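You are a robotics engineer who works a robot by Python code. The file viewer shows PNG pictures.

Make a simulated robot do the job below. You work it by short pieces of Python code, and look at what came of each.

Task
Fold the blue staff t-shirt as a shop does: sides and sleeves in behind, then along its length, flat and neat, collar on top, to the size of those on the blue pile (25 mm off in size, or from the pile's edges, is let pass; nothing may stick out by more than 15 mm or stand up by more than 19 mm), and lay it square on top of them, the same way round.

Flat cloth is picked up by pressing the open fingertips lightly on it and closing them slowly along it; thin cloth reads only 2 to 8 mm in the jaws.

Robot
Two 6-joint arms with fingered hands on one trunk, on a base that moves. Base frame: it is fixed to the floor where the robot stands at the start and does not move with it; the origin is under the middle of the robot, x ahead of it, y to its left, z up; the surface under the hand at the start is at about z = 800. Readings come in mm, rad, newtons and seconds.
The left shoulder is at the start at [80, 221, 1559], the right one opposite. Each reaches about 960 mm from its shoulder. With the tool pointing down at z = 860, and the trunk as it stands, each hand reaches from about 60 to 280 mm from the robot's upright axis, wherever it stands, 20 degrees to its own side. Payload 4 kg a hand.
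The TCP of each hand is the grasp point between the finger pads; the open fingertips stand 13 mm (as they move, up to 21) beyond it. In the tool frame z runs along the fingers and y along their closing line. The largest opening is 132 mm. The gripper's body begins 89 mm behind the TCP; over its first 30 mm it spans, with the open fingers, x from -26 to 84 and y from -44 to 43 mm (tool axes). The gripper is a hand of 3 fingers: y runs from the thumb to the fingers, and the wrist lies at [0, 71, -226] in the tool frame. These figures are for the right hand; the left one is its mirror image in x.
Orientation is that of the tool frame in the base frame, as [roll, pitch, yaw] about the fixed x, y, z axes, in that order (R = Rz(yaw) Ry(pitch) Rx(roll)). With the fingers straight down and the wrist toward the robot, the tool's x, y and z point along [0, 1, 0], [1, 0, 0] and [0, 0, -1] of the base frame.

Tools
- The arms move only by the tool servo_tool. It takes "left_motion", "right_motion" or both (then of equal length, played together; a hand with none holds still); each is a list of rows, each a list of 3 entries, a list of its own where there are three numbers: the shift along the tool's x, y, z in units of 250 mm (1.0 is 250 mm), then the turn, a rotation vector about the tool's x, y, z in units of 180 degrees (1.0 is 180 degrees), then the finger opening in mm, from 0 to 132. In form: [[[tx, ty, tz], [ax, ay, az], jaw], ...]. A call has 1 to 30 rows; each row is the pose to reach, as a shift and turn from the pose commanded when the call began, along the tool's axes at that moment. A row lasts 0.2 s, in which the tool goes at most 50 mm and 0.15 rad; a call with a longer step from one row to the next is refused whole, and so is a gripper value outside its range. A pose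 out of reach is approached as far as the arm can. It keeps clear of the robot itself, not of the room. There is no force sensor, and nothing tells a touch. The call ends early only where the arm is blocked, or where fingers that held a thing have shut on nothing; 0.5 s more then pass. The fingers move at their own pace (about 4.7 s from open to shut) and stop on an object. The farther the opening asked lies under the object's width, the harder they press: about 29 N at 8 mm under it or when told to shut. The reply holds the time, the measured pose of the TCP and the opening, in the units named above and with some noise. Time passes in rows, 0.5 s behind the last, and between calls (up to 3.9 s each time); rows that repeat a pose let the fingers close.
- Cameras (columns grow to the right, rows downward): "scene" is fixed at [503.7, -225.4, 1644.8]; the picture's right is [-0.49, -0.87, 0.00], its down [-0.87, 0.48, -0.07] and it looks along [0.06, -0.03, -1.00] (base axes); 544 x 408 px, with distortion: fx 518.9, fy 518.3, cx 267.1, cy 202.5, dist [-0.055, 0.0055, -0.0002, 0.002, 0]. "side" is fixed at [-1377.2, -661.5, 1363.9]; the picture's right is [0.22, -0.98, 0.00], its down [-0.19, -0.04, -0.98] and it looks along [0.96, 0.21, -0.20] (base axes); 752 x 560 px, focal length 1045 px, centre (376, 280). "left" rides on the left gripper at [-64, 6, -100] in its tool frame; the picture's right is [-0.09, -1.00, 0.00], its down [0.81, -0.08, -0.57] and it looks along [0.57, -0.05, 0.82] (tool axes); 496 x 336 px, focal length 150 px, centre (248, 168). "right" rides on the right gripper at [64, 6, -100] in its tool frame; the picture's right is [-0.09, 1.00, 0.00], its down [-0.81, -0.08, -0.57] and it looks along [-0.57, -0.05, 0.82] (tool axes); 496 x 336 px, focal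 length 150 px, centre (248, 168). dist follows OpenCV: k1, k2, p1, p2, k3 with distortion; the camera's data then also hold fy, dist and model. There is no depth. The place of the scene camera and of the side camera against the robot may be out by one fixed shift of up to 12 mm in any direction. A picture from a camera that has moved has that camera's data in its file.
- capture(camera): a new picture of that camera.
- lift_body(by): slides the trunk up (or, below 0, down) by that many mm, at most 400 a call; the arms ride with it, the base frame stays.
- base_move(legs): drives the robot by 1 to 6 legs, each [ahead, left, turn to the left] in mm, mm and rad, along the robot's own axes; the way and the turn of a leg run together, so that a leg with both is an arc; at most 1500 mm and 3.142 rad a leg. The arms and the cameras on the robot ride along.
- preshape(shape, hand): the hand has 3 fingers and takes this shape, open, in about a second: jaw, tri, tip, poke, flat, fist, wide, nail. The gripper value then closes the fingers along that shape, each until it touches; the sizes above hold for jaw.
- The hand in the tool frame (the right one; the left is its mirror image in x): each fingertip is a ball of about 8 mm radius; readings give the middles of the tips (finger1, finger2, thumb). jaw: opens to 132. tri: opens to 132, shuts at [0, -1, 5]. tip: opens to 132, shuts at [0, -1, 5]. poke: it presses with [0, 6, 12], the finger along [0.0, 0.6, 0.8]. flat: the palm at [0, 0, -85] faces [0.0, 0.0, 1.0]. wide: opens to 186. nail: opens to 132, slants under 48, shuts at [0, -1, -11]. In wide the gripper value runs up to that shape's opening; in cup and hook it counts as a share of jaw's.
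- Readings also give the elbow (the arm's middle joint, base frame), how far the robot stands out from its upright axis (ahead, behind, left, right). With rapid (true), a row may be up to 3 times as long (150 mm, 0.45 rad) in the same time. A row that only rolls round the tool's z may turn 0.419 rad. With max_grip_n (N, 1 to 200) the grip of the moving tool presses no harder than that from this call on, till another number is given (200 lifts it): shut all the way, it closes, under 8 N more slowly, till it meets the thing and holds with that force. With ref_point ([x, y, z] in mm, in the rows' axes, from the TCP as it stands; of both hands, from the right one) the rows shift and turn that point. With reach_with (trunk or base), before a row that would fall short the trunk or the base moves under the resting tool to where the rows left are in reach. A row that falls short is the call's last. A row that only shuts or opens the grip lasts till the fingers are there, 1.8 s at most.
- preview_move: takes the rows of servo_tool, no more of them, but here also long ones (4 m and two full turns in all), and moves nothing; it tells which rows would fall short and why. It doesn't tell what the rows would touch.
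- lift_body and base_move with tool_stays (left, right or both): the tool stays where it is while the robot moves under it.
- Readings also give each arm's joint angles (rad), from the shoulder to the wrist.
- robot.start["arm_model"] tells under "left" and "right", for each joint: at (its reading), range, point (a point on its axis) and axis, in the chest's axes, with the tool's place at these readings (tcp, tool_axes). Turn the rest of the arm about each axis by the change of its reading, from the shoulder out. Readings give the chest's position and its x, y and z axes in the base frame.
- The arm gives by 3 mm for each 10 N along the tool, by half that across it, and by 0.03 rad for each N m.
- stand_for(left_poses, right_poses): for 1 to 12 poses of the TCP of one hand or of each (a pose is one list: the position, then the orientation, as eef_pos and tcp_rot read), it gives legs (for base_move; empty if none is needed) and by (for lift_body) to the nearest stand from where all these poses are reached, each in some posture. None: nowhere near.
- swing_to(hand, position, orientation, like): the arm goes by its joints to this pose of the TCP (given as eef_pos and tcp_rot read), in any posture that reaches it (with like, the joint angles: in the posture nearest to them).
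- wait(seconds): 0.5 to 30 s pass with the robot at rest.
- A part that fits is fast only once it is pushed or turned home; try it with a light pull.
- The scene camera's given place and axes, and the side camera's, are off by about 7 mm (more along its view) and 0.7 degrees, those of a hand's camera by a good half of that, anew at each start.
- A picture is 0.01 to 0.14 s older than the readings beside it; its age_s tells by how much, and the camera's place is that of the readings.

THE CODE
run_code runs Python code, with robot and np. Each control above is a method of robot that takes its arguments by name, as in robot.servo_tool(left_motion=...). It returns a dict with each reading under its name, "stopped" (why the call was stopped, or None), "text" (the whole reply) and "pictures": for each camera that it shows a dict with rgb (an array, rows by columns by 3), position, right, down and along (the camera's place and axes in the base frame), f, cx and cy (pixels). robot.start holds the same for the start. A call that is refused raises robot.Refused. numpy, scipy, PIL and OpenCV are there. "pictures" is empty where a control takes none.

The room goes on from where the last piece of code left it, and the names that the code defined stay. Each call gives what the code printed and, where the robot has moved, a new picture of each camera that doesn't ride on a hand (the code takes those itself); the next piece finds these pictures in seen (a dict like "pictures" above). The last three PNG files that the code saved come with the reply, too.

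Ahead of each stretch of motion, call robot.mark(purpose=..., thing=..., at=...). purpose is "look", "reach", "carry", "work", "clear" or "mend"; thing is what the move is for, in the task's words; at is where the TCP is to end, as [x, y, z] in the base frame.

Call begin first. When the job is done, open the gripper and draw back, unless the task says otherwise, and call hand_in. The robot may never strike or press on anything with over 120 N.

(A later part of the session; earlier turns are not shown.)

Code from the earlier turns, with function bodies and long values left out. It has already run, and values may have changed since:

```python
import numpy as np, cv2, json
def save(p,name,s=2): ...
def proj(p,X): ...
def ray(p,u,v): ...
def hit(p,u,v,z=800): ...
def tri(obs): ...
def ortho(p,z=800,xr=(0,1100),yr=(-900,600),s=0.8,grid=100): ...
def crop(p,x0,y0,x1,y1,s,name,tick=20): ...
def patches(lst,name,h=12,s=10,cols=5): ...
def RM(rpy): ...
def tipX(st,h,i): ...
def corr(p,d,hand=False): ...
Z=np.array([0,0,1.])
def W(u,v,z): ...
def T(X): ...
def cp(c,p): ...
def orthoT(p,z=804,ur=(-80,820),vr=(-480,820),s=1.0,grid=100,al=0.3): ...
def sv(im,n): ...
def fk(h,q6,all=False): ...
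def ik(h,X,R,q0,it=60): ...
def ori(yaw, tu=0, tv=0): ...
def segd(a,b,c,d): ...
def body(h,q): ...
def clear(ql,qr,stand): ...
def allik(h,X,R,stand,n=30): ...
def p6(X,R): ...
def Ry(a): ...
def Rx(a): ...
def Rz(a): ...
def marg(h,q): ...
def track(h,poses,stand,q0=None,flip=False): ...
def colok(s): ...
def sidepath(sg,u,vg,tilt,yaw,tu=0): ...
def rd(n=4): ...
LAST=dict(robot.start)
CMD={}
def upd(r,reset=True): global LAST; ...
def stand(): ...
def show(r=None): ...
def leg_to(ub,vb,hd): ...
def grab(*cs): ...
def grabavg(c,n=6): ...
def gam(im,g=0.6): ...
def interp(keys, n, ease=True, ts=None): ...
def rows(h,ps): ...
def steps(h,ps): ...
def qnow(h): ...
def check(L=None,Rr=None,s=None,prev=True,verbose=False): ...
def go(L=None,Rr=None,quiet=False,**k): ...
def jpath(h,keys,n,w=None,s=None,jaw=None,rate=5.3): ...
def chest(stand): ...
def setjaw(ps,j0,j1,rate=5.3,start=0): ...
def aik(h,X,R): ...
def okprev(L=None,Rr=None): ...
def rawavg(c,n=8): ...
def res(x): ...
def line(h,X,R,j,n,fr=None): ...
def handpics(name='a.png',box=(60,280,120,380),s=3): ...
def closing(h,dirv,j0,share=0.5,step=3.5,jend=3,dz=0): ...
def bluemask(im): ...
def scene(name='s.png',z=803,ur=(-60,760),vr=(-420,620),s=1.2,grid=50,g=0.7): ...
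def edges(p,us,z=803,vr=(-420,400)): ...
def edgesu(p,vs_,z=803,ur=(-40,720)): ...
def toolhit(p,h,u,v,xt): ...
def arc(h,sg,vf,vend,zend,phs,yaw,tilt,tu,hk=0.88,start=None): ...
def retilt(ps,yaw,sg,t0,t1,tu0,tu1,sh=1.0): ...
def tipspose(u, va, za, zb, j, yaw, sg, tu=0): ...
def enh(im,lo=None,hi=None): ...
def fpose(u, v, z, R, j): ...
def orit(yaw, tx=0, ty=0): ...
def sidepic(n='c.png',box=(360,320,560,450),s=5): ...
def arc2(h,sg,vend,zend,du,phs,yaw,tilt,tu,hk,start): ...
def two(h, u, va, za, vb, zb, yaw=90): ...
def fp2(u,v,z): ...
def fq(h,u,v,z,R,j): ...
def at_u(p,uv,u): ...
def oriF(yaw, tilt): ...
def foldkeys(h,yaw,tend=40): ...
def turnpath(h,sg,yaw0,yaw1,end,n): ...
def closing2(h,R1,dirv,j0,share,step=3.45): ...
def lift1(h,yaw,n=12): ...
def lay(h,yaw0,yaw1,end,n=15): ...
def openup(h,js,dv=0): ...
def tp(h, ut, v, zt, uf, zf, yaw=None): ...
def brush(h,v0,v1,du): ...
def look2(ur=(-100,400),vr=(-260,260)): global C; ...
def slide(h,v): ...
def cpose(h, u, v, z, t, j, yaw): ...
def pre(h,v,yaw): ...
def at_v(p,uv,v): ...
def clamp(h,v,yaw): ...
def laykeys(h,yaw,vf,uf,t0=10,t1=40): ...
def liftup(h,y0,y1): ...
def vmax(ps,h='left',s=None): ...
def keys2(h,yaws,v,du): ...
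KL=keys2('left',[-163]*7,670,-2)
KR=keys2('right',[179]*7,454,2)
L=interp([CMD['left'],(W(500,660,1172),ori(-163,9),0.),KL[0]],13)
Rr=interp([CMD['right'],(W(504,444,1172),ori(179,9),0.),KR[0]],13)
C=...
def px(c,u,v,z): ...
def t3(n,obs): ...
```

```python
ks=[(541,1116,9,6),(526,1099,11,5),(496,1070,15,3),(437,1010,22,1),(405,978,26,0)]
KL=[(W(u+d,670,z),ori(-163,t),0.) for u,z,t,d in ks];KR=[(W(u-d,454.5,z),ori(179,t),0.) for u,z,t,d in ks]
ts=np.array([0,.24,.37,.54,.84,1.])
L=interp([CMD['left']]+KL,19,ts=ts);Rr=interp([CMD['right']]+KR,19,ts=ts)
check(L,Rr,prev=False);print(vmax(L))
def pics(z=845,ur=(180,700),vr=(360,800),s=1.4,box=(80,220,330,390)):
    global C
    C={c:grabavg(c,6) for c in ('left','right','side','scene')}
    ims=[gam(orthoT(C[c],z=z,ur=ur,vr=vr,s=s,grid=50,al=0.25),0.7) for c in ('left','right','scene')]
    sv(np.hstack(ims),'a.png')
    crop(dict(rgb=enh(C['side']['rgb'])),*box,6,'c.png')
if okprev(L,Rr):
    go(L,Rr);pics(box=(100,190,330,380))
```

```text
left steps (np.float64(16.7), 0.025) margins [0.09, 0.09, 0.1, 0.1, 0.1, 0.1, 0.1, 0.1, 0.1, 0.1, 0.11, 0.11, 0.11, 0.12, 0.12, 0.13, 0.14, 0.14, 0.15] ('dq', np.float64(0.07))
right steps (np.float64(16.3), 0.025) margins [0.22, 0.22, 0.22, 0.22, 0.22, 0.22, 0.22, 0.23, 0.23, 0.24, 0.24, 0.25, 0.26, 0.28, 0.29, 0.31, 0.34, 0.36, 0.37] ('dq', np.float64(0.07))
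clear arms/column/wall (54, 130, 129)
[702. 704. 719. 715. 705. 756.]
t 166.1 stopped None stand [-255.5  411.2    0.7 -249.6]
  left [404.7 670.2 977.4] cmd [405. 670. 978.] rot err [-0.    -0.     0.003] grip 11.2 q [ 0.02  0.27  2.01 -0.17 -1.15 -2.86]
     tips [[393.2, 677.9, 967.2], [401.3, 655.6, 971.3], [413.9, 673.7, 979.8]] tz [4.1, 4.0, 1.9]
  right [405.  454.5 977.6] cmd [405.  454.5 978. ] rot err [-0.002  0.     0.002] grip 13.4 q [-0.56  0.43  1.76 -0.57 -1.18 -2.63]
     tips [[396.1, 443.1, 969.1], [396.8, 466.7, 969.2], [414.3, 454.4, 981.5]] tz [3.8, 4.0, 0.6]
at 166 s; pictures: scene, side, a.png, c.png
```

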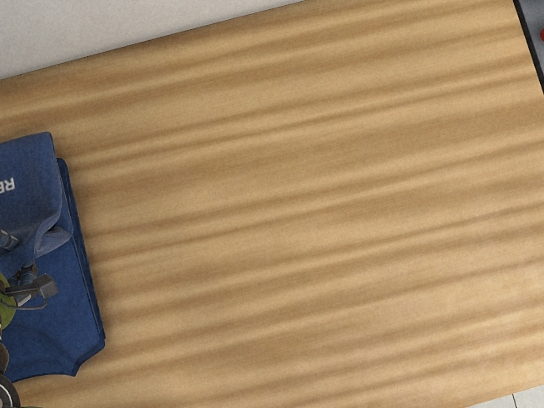

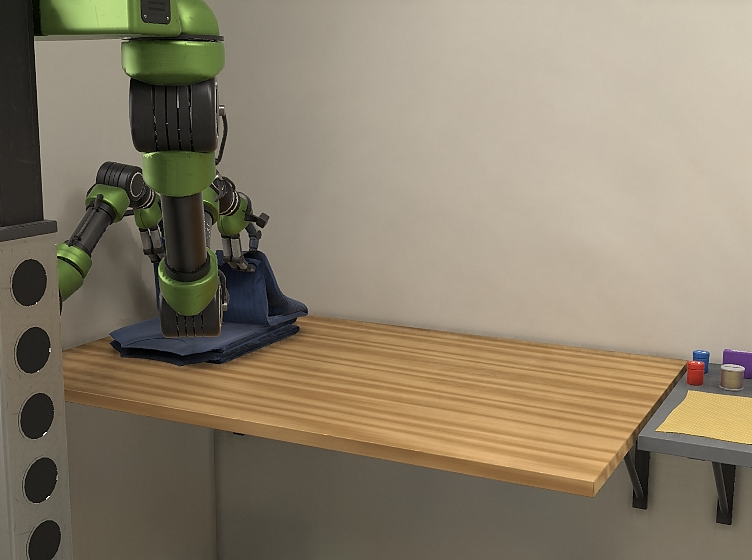

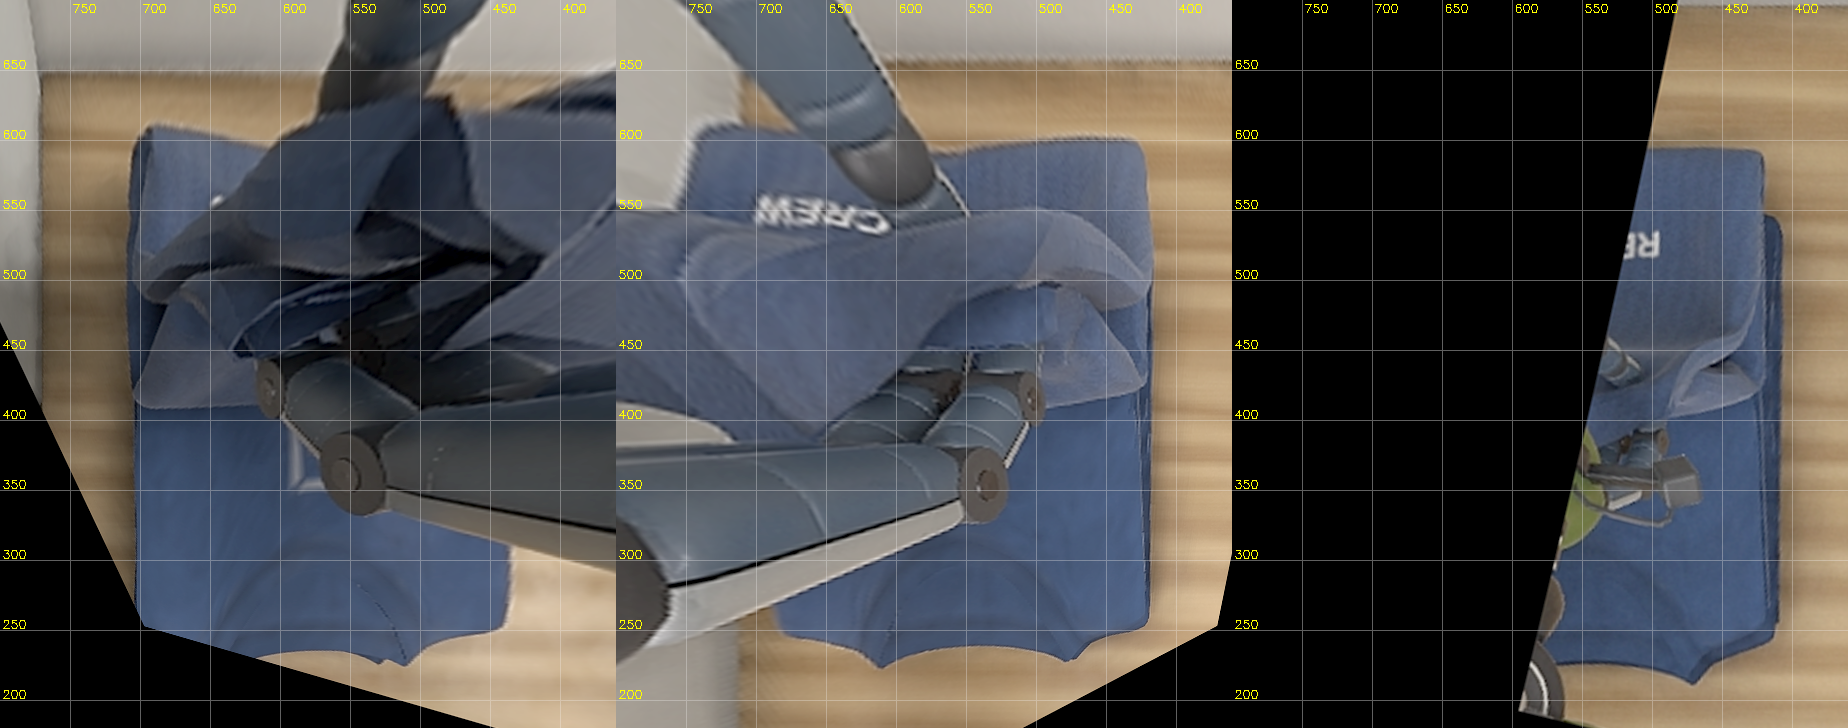

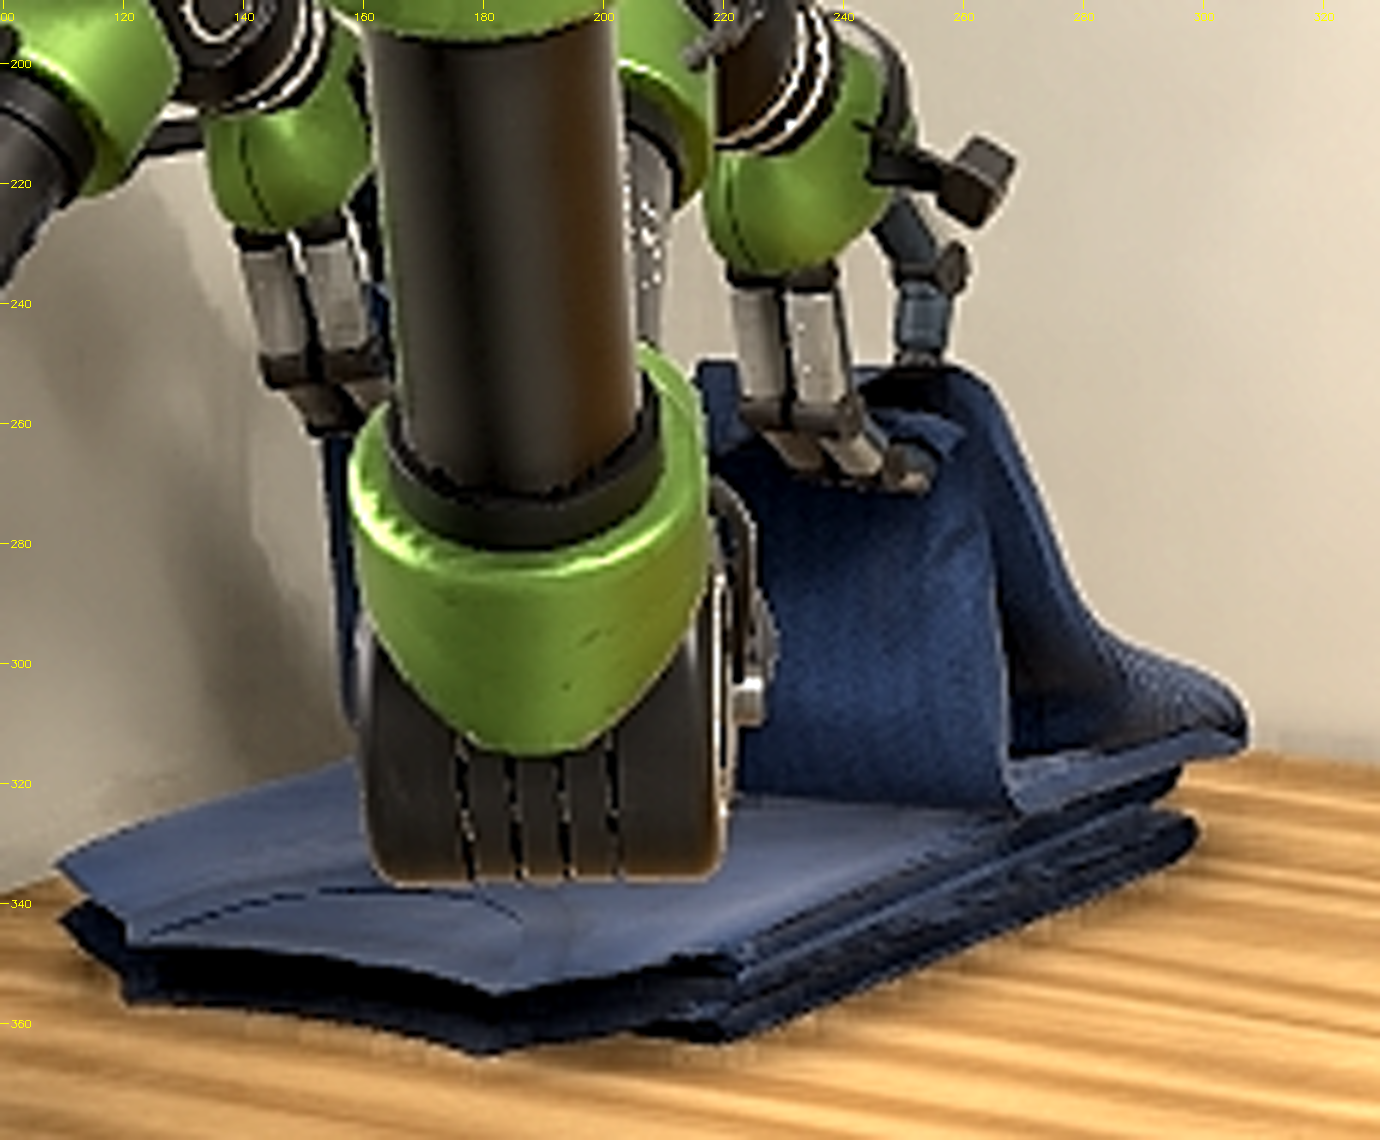

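```python
ks=[(377,951,29,0),(324,897,35,1),(293,860,40,2)]
KL=[(W(u-d,670,z+d),ori(-163,t),0.) for u,z,t,d in ks];KR=[(W(u+d,454,z-d/2),ori(179,t),0.) for u,z,t,d in ks]
L=interp([CMD['left']]+KL,15);Rr=interp([CMD['right']]+KR,15)
check(L,Rr,prev=False);print(vmax(L))
t=track('right',[p[:2] for p in Rr],stand(),qnow('right'));c,Rc=chest(stand())
print([T(c+Rc@p).round() for p in fk('right',t[1][-1],True)[2]])
t=track('left',[p[:2] for p in L],stand(),qnow('left'))
print([T(c+Rc@p).round() for p in fk('left',t[1][-1],True)[2]])
print(T(np.array(LAST['right_elbow'])),T(np.array(LAST['left_elbow'])))
```

```text
left steps (np.float64(12.2), 0.022) margins [0.15, 0.15, 0.16, 0.17, 0.18, 0.19, 0.2, 0.21, 0.22, 0.23, 0.25, 0.27, 0.3, 0.33, 0.34] ('dq', np.float64(0.07))
right steps (np.float64(12.1), 0.022) margins [0.38, 0.4, 0.42, 0.45, 0.48, 0.51, 0.54, 0.58, 0.63, 0.67, 0.69, 0.7, 0.7, 0.71, 0.72] ('dq', np.float64(0.06))
clear arms/column/wall (54, 77, 276)
[698. 704. 719. 715. 705. 756.]
[array([-173.,  192., 1410.]), array([-173.,  192., 1307.]), array([-146.,  218.,  931.]), array([-63., 298., 924.]), array([ 97., 455., 987.]), array([166., 454., 976.])]
[array([-178.,  634., 1410.]), array([-178.,  634., 1306.]), array([-243.,  630.,  935.]), array([-128.,  636.,  928.]), array([ 95., 649., 992.]), array([163., 662., 979.])]
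[-13.85124197 293.75480255 983.        ] [-42.01729906 639.00206645 958.        ]
at 166 s; pictures: none, as the robot has not moved
```

```python
if okprev(L,Rr):
    go(L,Rr);pics(z=850,box=(80,240,330,390))
    sv(np.hstack([cv2.resize(enh(C[c]['rgb'])[0:300,80:420],None,fx=2.6,fy=2.6,interpolation=cv2.INTER_CUBIC) for c in ('left','right')]),'b.png')
```

```text
t 169.8 stopped None stand [-255.5  411.2    0.7 -249.6]
  left [291.3 669.9 861.9] cmd [291. 670. 862.] rot err [-0.003  0.001  0.003] grip 11.2 q [ 0.04 -0.28  2.12 -0.29 -0.48 -2.67]
     tips [[283.3, 678.0, 850.9], [289.4, 655.3, 855.1], [299.7, 673.4, 866.4]] tz [3.3, 4.0, 1.9]
  right [294.8 454.5 859.1] cmd [295. 454. 859.] rot err [-0.001  0.002 -0.001] grip 13.3 q [-0.77 -0.    1.84 -1.1  -0.9  -2.07]
     tips [[288.5, 443.1, 850.0], [288.9, 466.7, 848.9], [302.9, 454.5, 865.1]] tz [3.0, 4.0, 0.6]
at 176 s; pictures: scene, side, a.png, c.png, b.png
```

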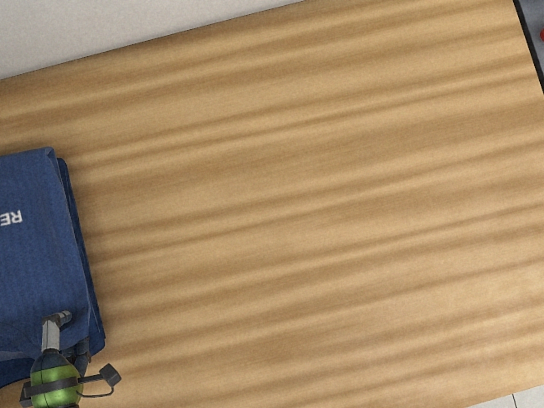

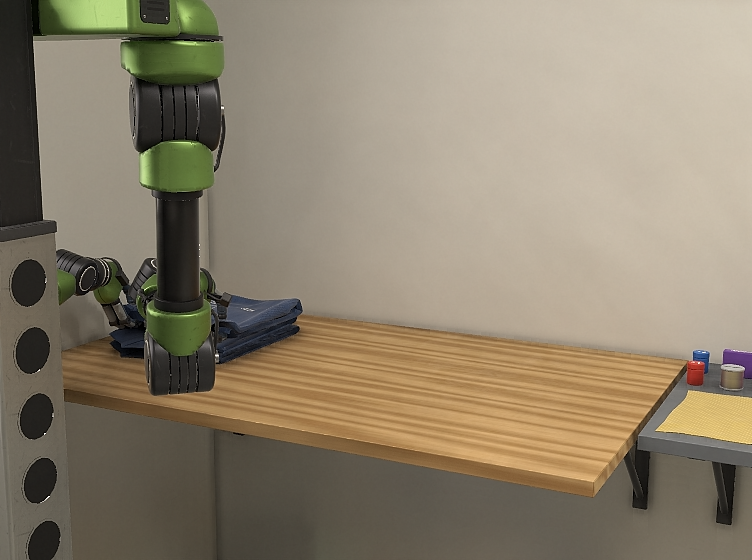

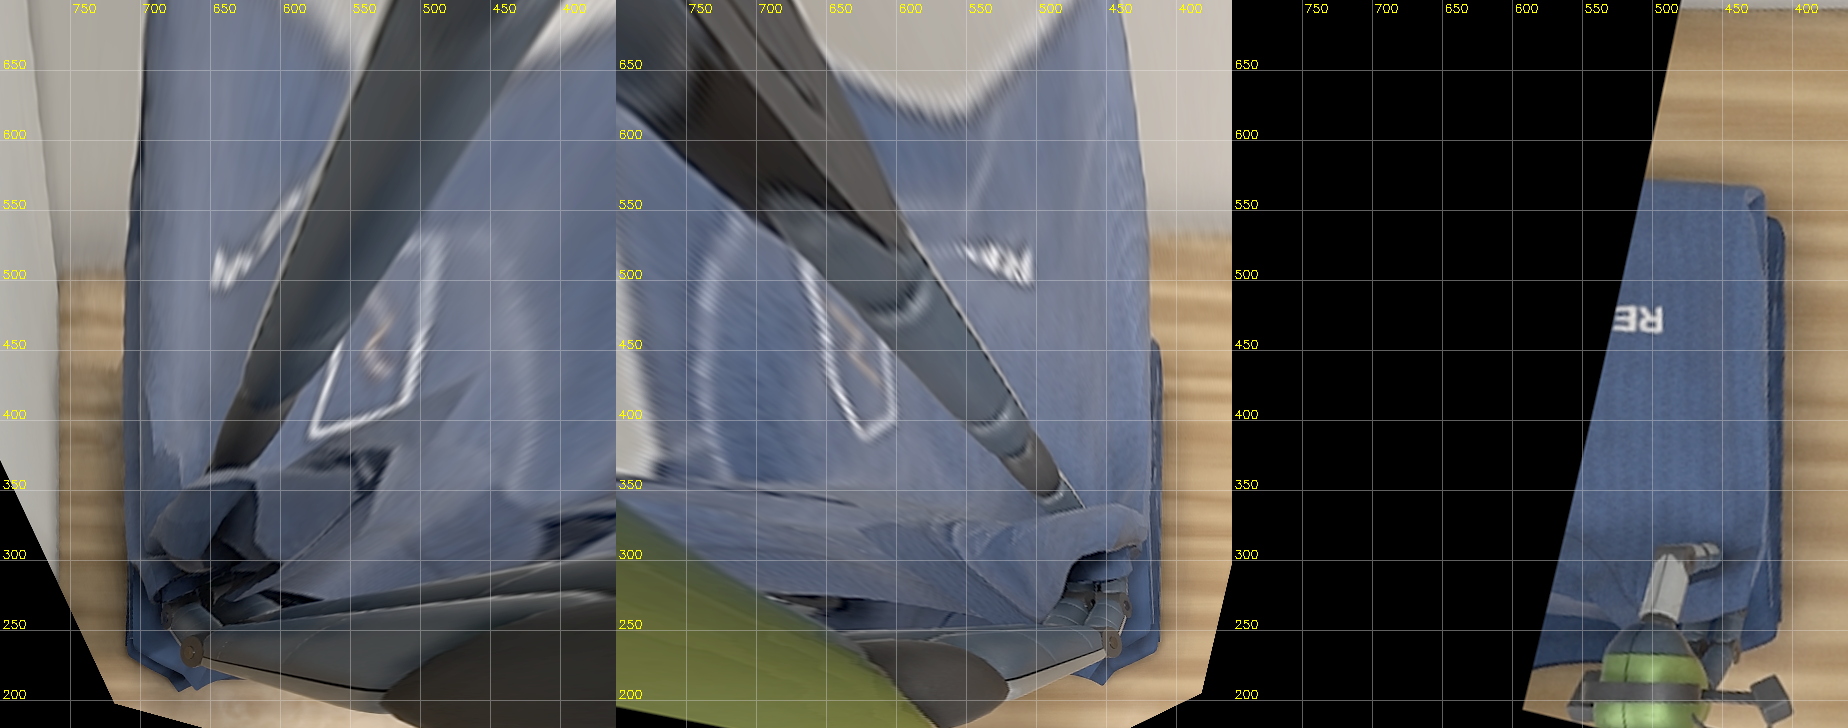

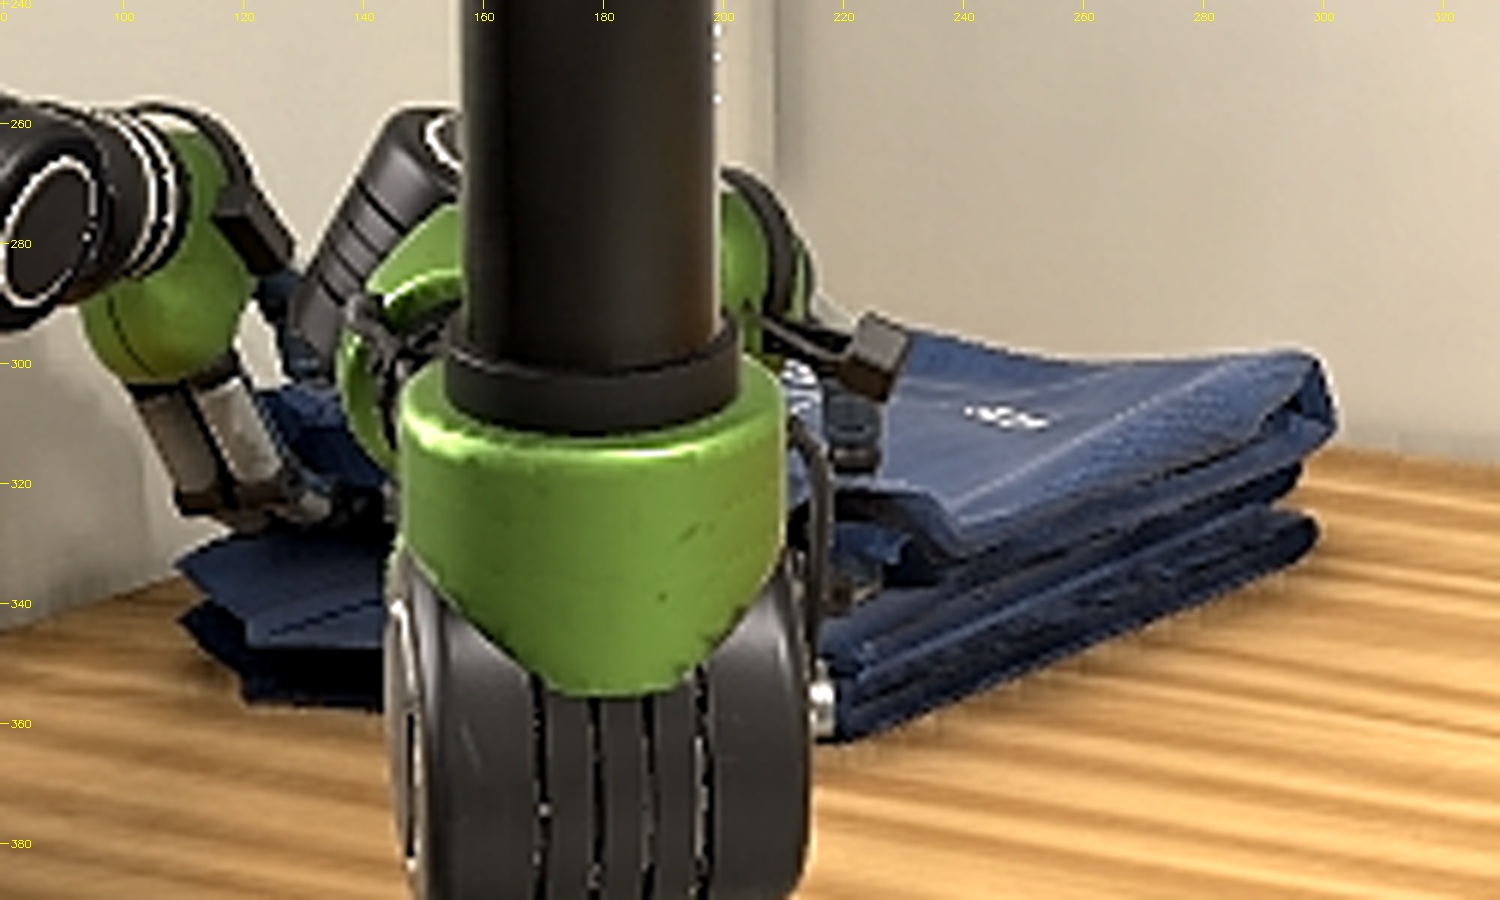

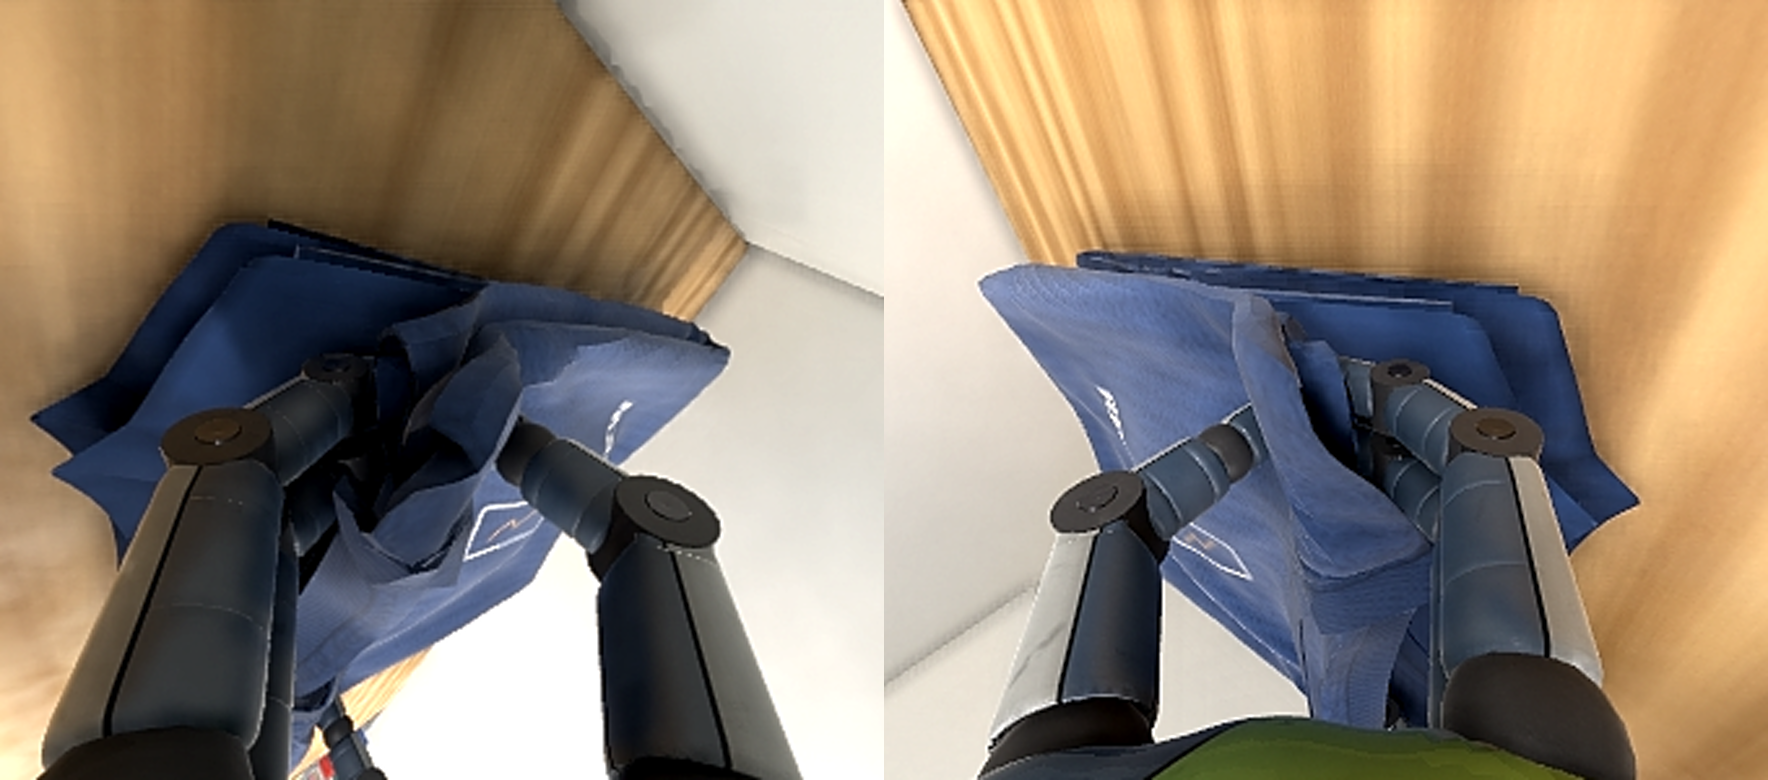

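```python
def release(h,yaw,j=38):
    X,R,_=CMD[h];g=LAST[h+'_grip_width']
    js=[17,22,27,32,j,j,j]
    a=[(X-R[:,1]*(max(0,min(jj,j)-g)*0.5),R,float(jj)) for jj in js]
    f=T(a[-1][0]+R@np.array([0,8+j/2,5]))
    ks=[a[-1]]+[fpose(f[0]-d,f[1],f[2]+dz,ori(yaw,t),j) for d,dz,t in ((45,-1,35),(85,-1,29),(125,2,24))]
    return a+interp(ks,15),f
L,fl=release('left',-163);Rr,fr=release('right',179);print(fl,fr)
check(L,Rr,prev=False);print(vmax(L))
for h,ps in (('left',L),('right',Rr)):
    print(h,[ (T(p[0]+p[1]@np.array([0,-9-p[2]/2,4]))[[0,2]].round().tolist(),T(p[0]+p[1]@np.array([0,8+p[2]/2,5]))[[0,2]].round().tolist()) for p in ps[::3]])
    t=track(h,[p[:2] for p in ps],stand(),qnow(h));print([T(c+Rc@p).round() for p in fk(h,t[1][-1],True)[2]],t[1][-1].round(2))
```

```text
[284.25095961 666.02374482 849.80984625] [286.99309621 454.25567775 845.75437353]
left steps (np.float64(9.0), 0.025) margins [0.33, 0.33, 0.32, 0.31, 0.3, 0.3, 0.3, 0.3, 0.28, 0.27, 0.26, 0.24, 0.23, 0.22, 0.2, 0.19, 0.18, 0.17, 0.16, 0.15, 0.14, 0.14] ('dq', np.float64(0.03))
right steps (np.float64(9.0), 0.025) margins [0.72, 0.72, 0.72, 0.72, 0.72, 0.72, 0.72, 0.71, 0.69, 0.67, 0.65, 0.63, 0.61, 0.6, 0.58, 0.56, 0.54, 0.52, 0.51, 0.49, 0.48, 0.47] ('dq', np.float64(0.03))
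clear arms/column/wall (55, 37, 373)
[694. 708. 723. 719. 709. 760.]
left [([309.0, 871.0], [284.0, 850.0]), ([320.0, 881.0], [284.0, 850.0]), ([324.0, 884.0], [284.0, 850.0]), ([305.0, 882.0], [264.0, 849.0]), ([279.0, 879.0], [236.0, 849.0]), ([253.0, 876.0], [208.0, 849.0]), ([226.0, 874.0], [180.0, 850.0]), ([207.0, 874.0], [159.0, 852.0])]
[array([-178.,  634., 1410.]), array([-178.,  634., 1306.]), array([-301.,  622.,  950.]), array([-185.,  633.,  957.]), array([  28.,  653., 1046.]), array([  90.,  666., 1015.])] [ 0.08 -0.43  2.4  -0.14 -0.86 -2.86]
right [([312.0, 868.0], [287.0, 846.0]), ([324.0, 878.0], [287.0, 846.0]), ([328.0, 882.0], [287.0, 846.0]), ([309.0, 880.0], [267.0, 845.0]), ([283.0, 877.0], [239.0, 845.0]), ([257.0, 873.0], [210.0, 844.0]), ([231.0, 871.0], [182.0, 846.0]), ([212.0, 871.0], [162.0, 848.0])]
[array([-173.,  192., 1410.]), array([-173.,  192., 1307.]), array([-169.,  197.,  930.]), array([-99., 288., 942.]), array([  29.,  455., 1041.]), array([  93.,  454., 1011.])] [-0.9  -0.08  2.1  -0.86 -1.26 -2.27]
at 176 s; pictures: none, as the robot has not moved
```

```python
Rr=[(p[0]+Z*min(3,0.7*(i+1)),p[1],p[2]) for i,p in enumerate(Rr)]
L=[(p[0]+Z*min(1,0.3*(i+1)),p[1],p[2]) for i,p in enumerate(L)]
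if okprev(L,Rr):
    robot.mark(purpose='clear',thing='folded blue staff t-shirt on the pile',at=T(L[-1][0]).round().tolist() and L[-1][0].round().tolist())
    go(L,Rr);pics(z=850,box=(80,240,330,390))
    sv(np.hstack([cv2.resize(enh(C[c]['rgb'])[0:300,80:420],None,fx=2.6,fy=2.6,interpolation=cv2.INTER_CUBIC) for c in ('left','right')]),'b.png')
```

```text
t 183.9 stopped None stand [-255.5  411.2    0.7 -249.7]
  left [181.1 674.1 867.4] cmd [180.8 673.9 867.9] rot err [-0.     0.005 -0.   ] grip 36.8 q [ 0.09 -0.44  2.4  -0.13 -0.86 -2.87]
     tips [[156.6, 677.6, 851.1], [162.3, 654.6, 853.8], [207.3, 682.2, 875.1]] tz [4.8, 4.8, 3.6]
  right [184.9 453.9 865.9] cmd [184.6 453.8 866.3] rot err [ 0.002  0.002 -0.001] grip 37.1 q [-0.91 -0.09  2.1  -0.86 -1.26 -2.27]
     tips [[162.5, 442.3, 849.0], [163.3, 465.7, 849.4], [211.4, 453.3, 873.9]] tz [6.3, 6.2, 3.5]
at 184 s; pictures: scene, side, a.png, c.png, b.png
```

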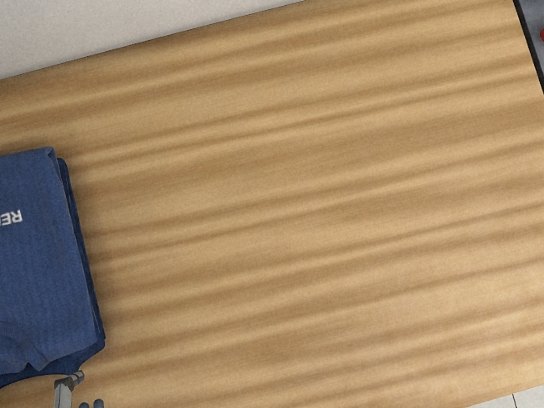

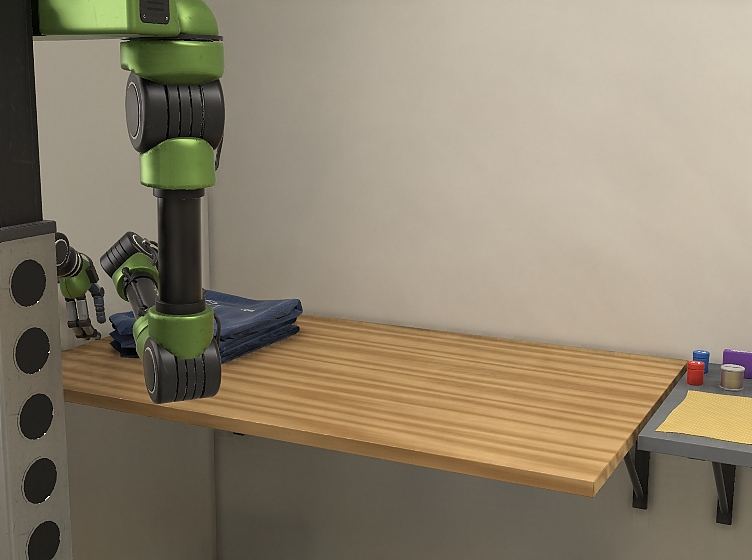

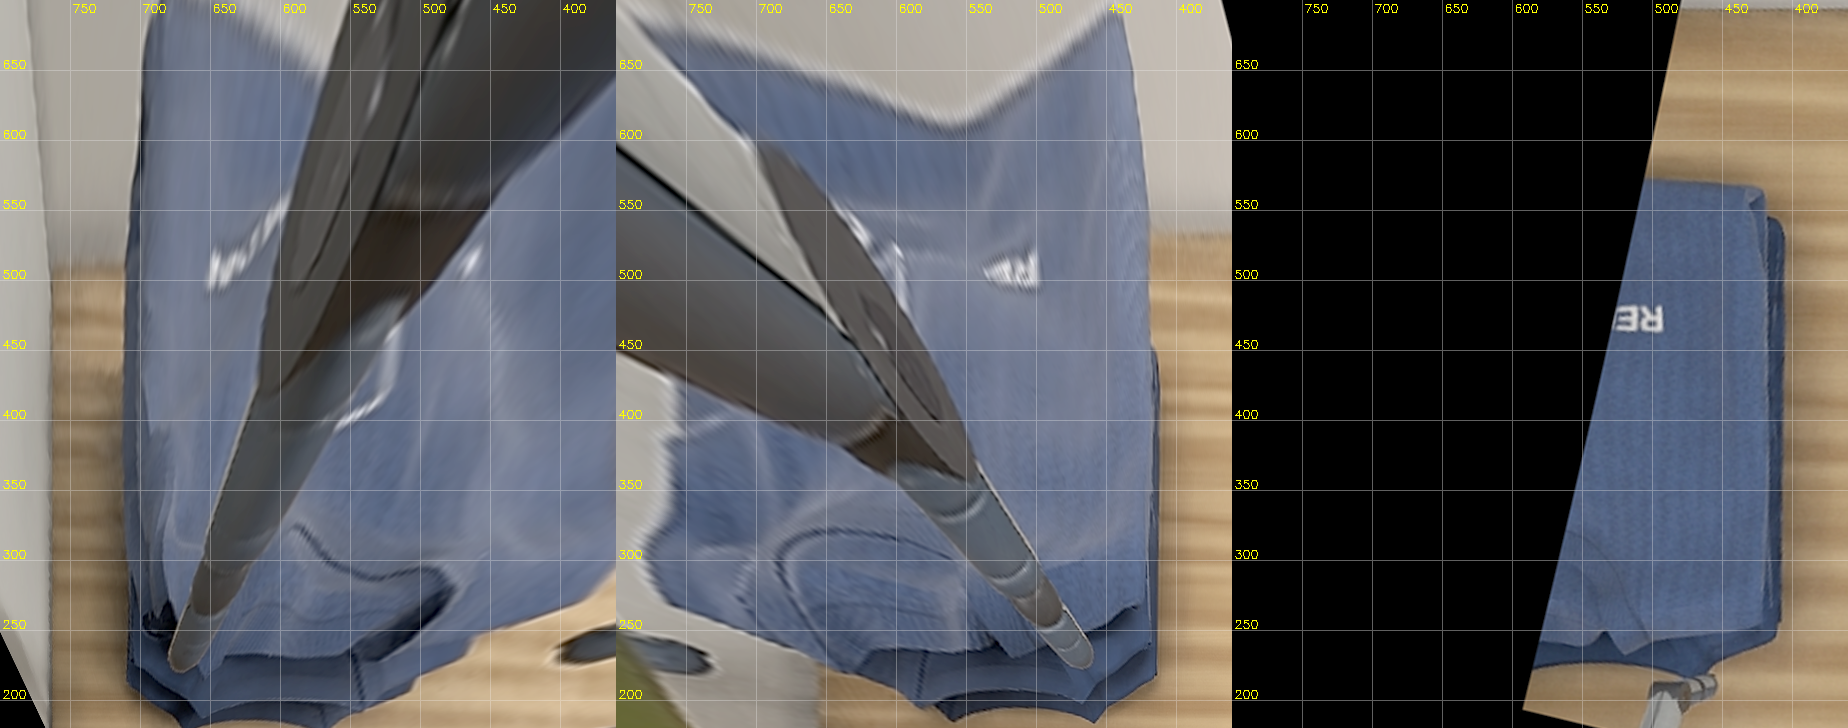

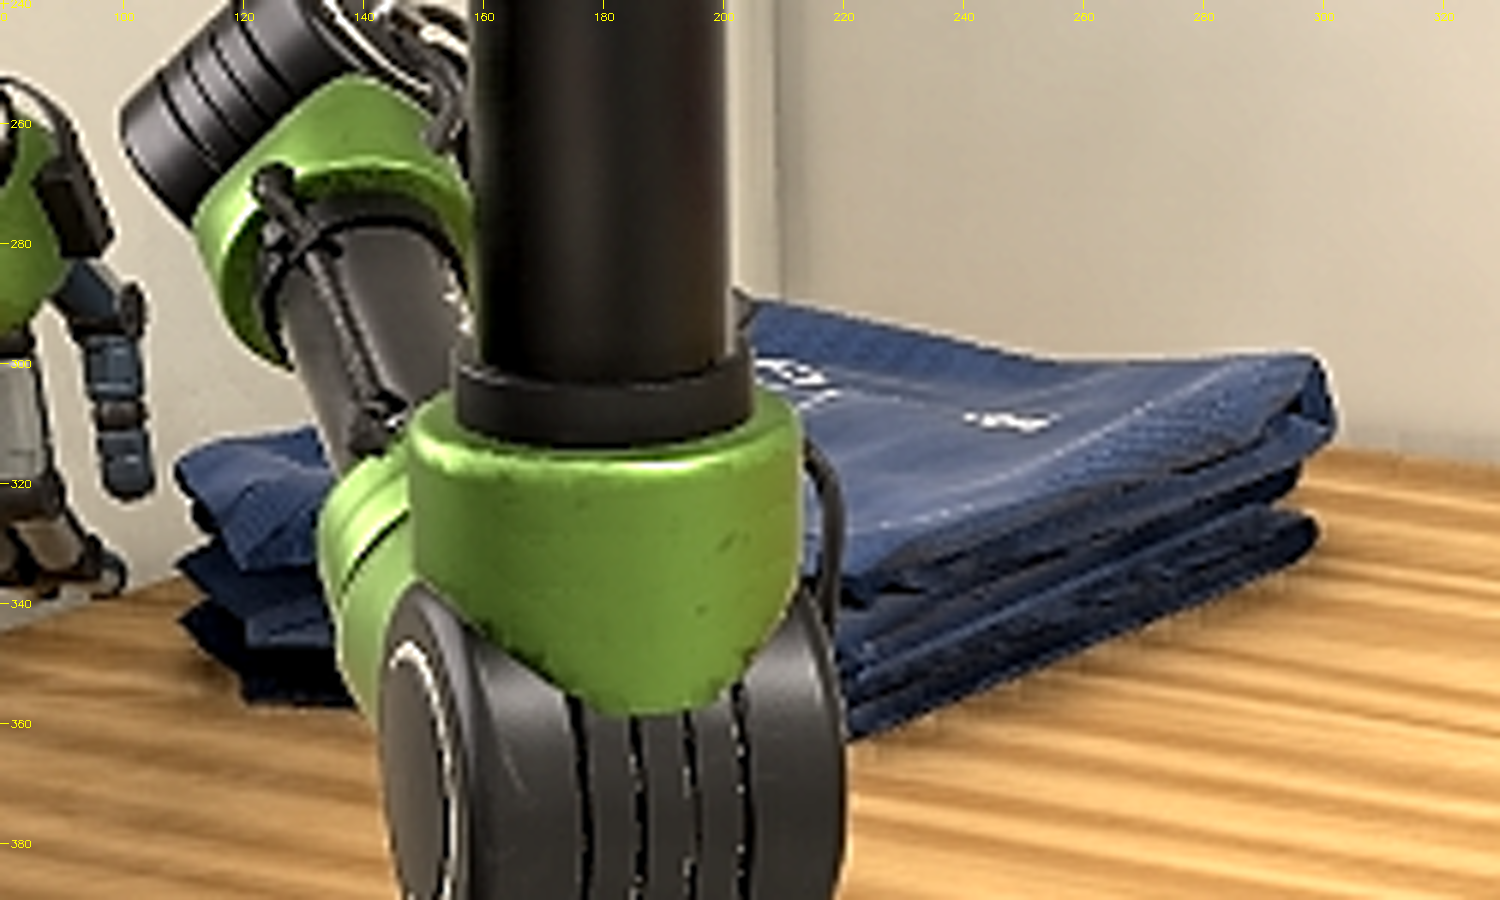

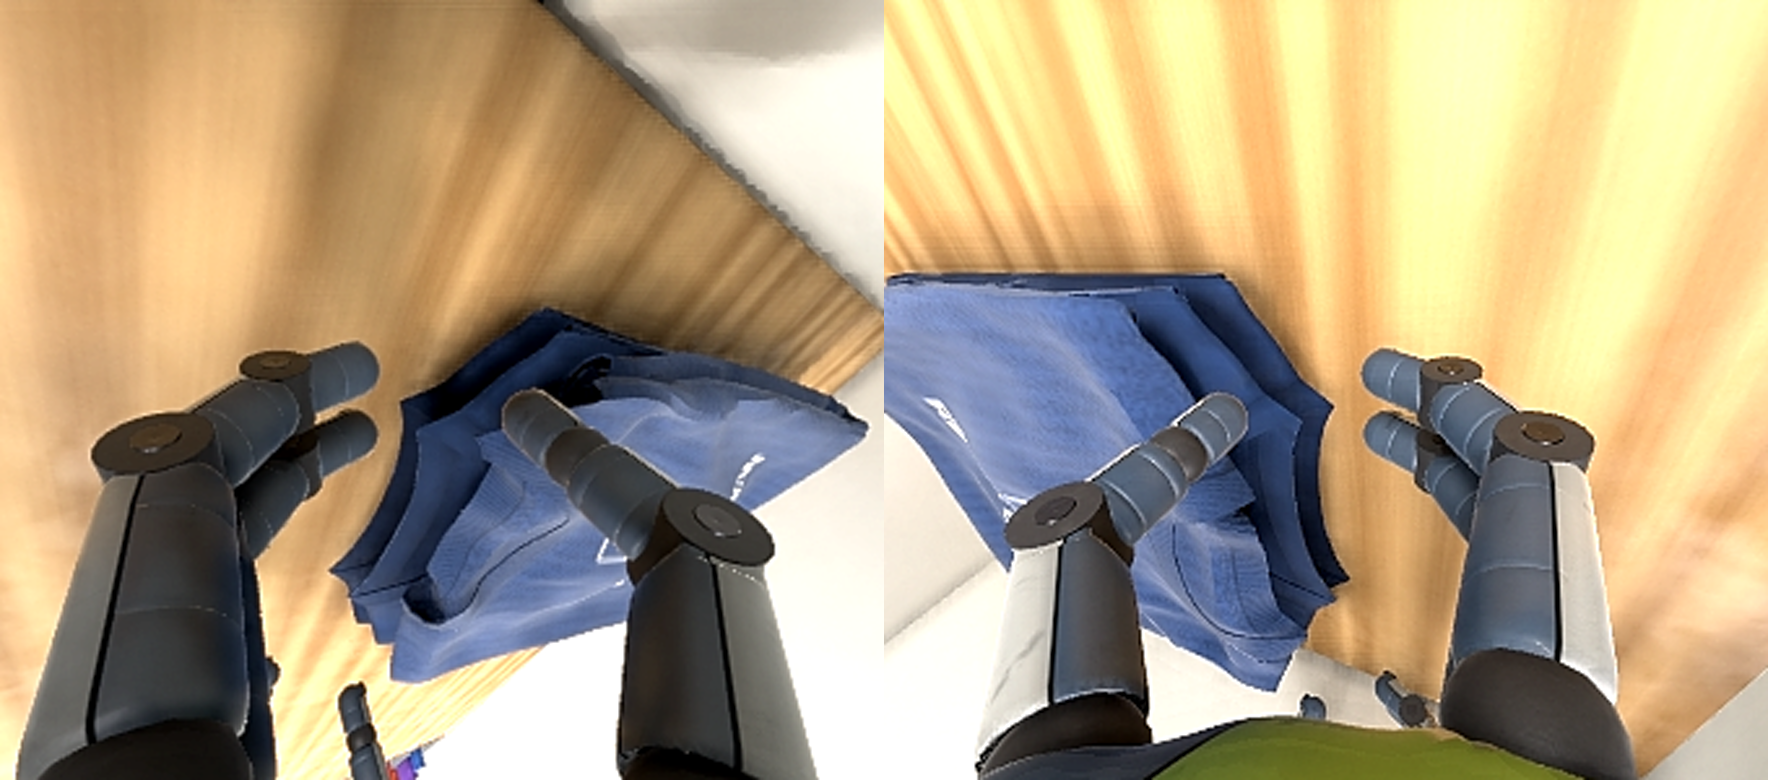

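```python
C={c:grabavg(c,10) for c in ('left','right','side','scene')};PD=dict(C)
crop(dict(rgb=gam(enh(C['left']['rgb']),0.8)),200,100,425,275,7,'a.png')
crop(dict(rgb=gam(enh(C['right']['rgb']),0.8)),70,90,270,280,6,'b.png')
crop(dict(rgb=gam(enh(C['scene']['rgb']),0.8)),0,130,130,400,4,'c.png')
for uv,u in [((110,317),255),((120,313),290),((132,311),300),((203,288),555),((230,294),555),((258,299),555),((297,298.5),555)]: print(uv,at_u(C['side'],uv,u))
```

```text
(110, 317) [255.  699.1 866.3]
(120, 313) [290.  702.2 867.4]
(132, 311) [300.  678.4 872.2]
(203, 288) [555.  680.3 875.5]
(230, 294) [555.  605.8 868.6]
(258, 299) [555.  530.4 864.3]
(297, 298.5) [555.  428.5 875.5]
at 184 s; pictures: a.png, b.png, c.png
```

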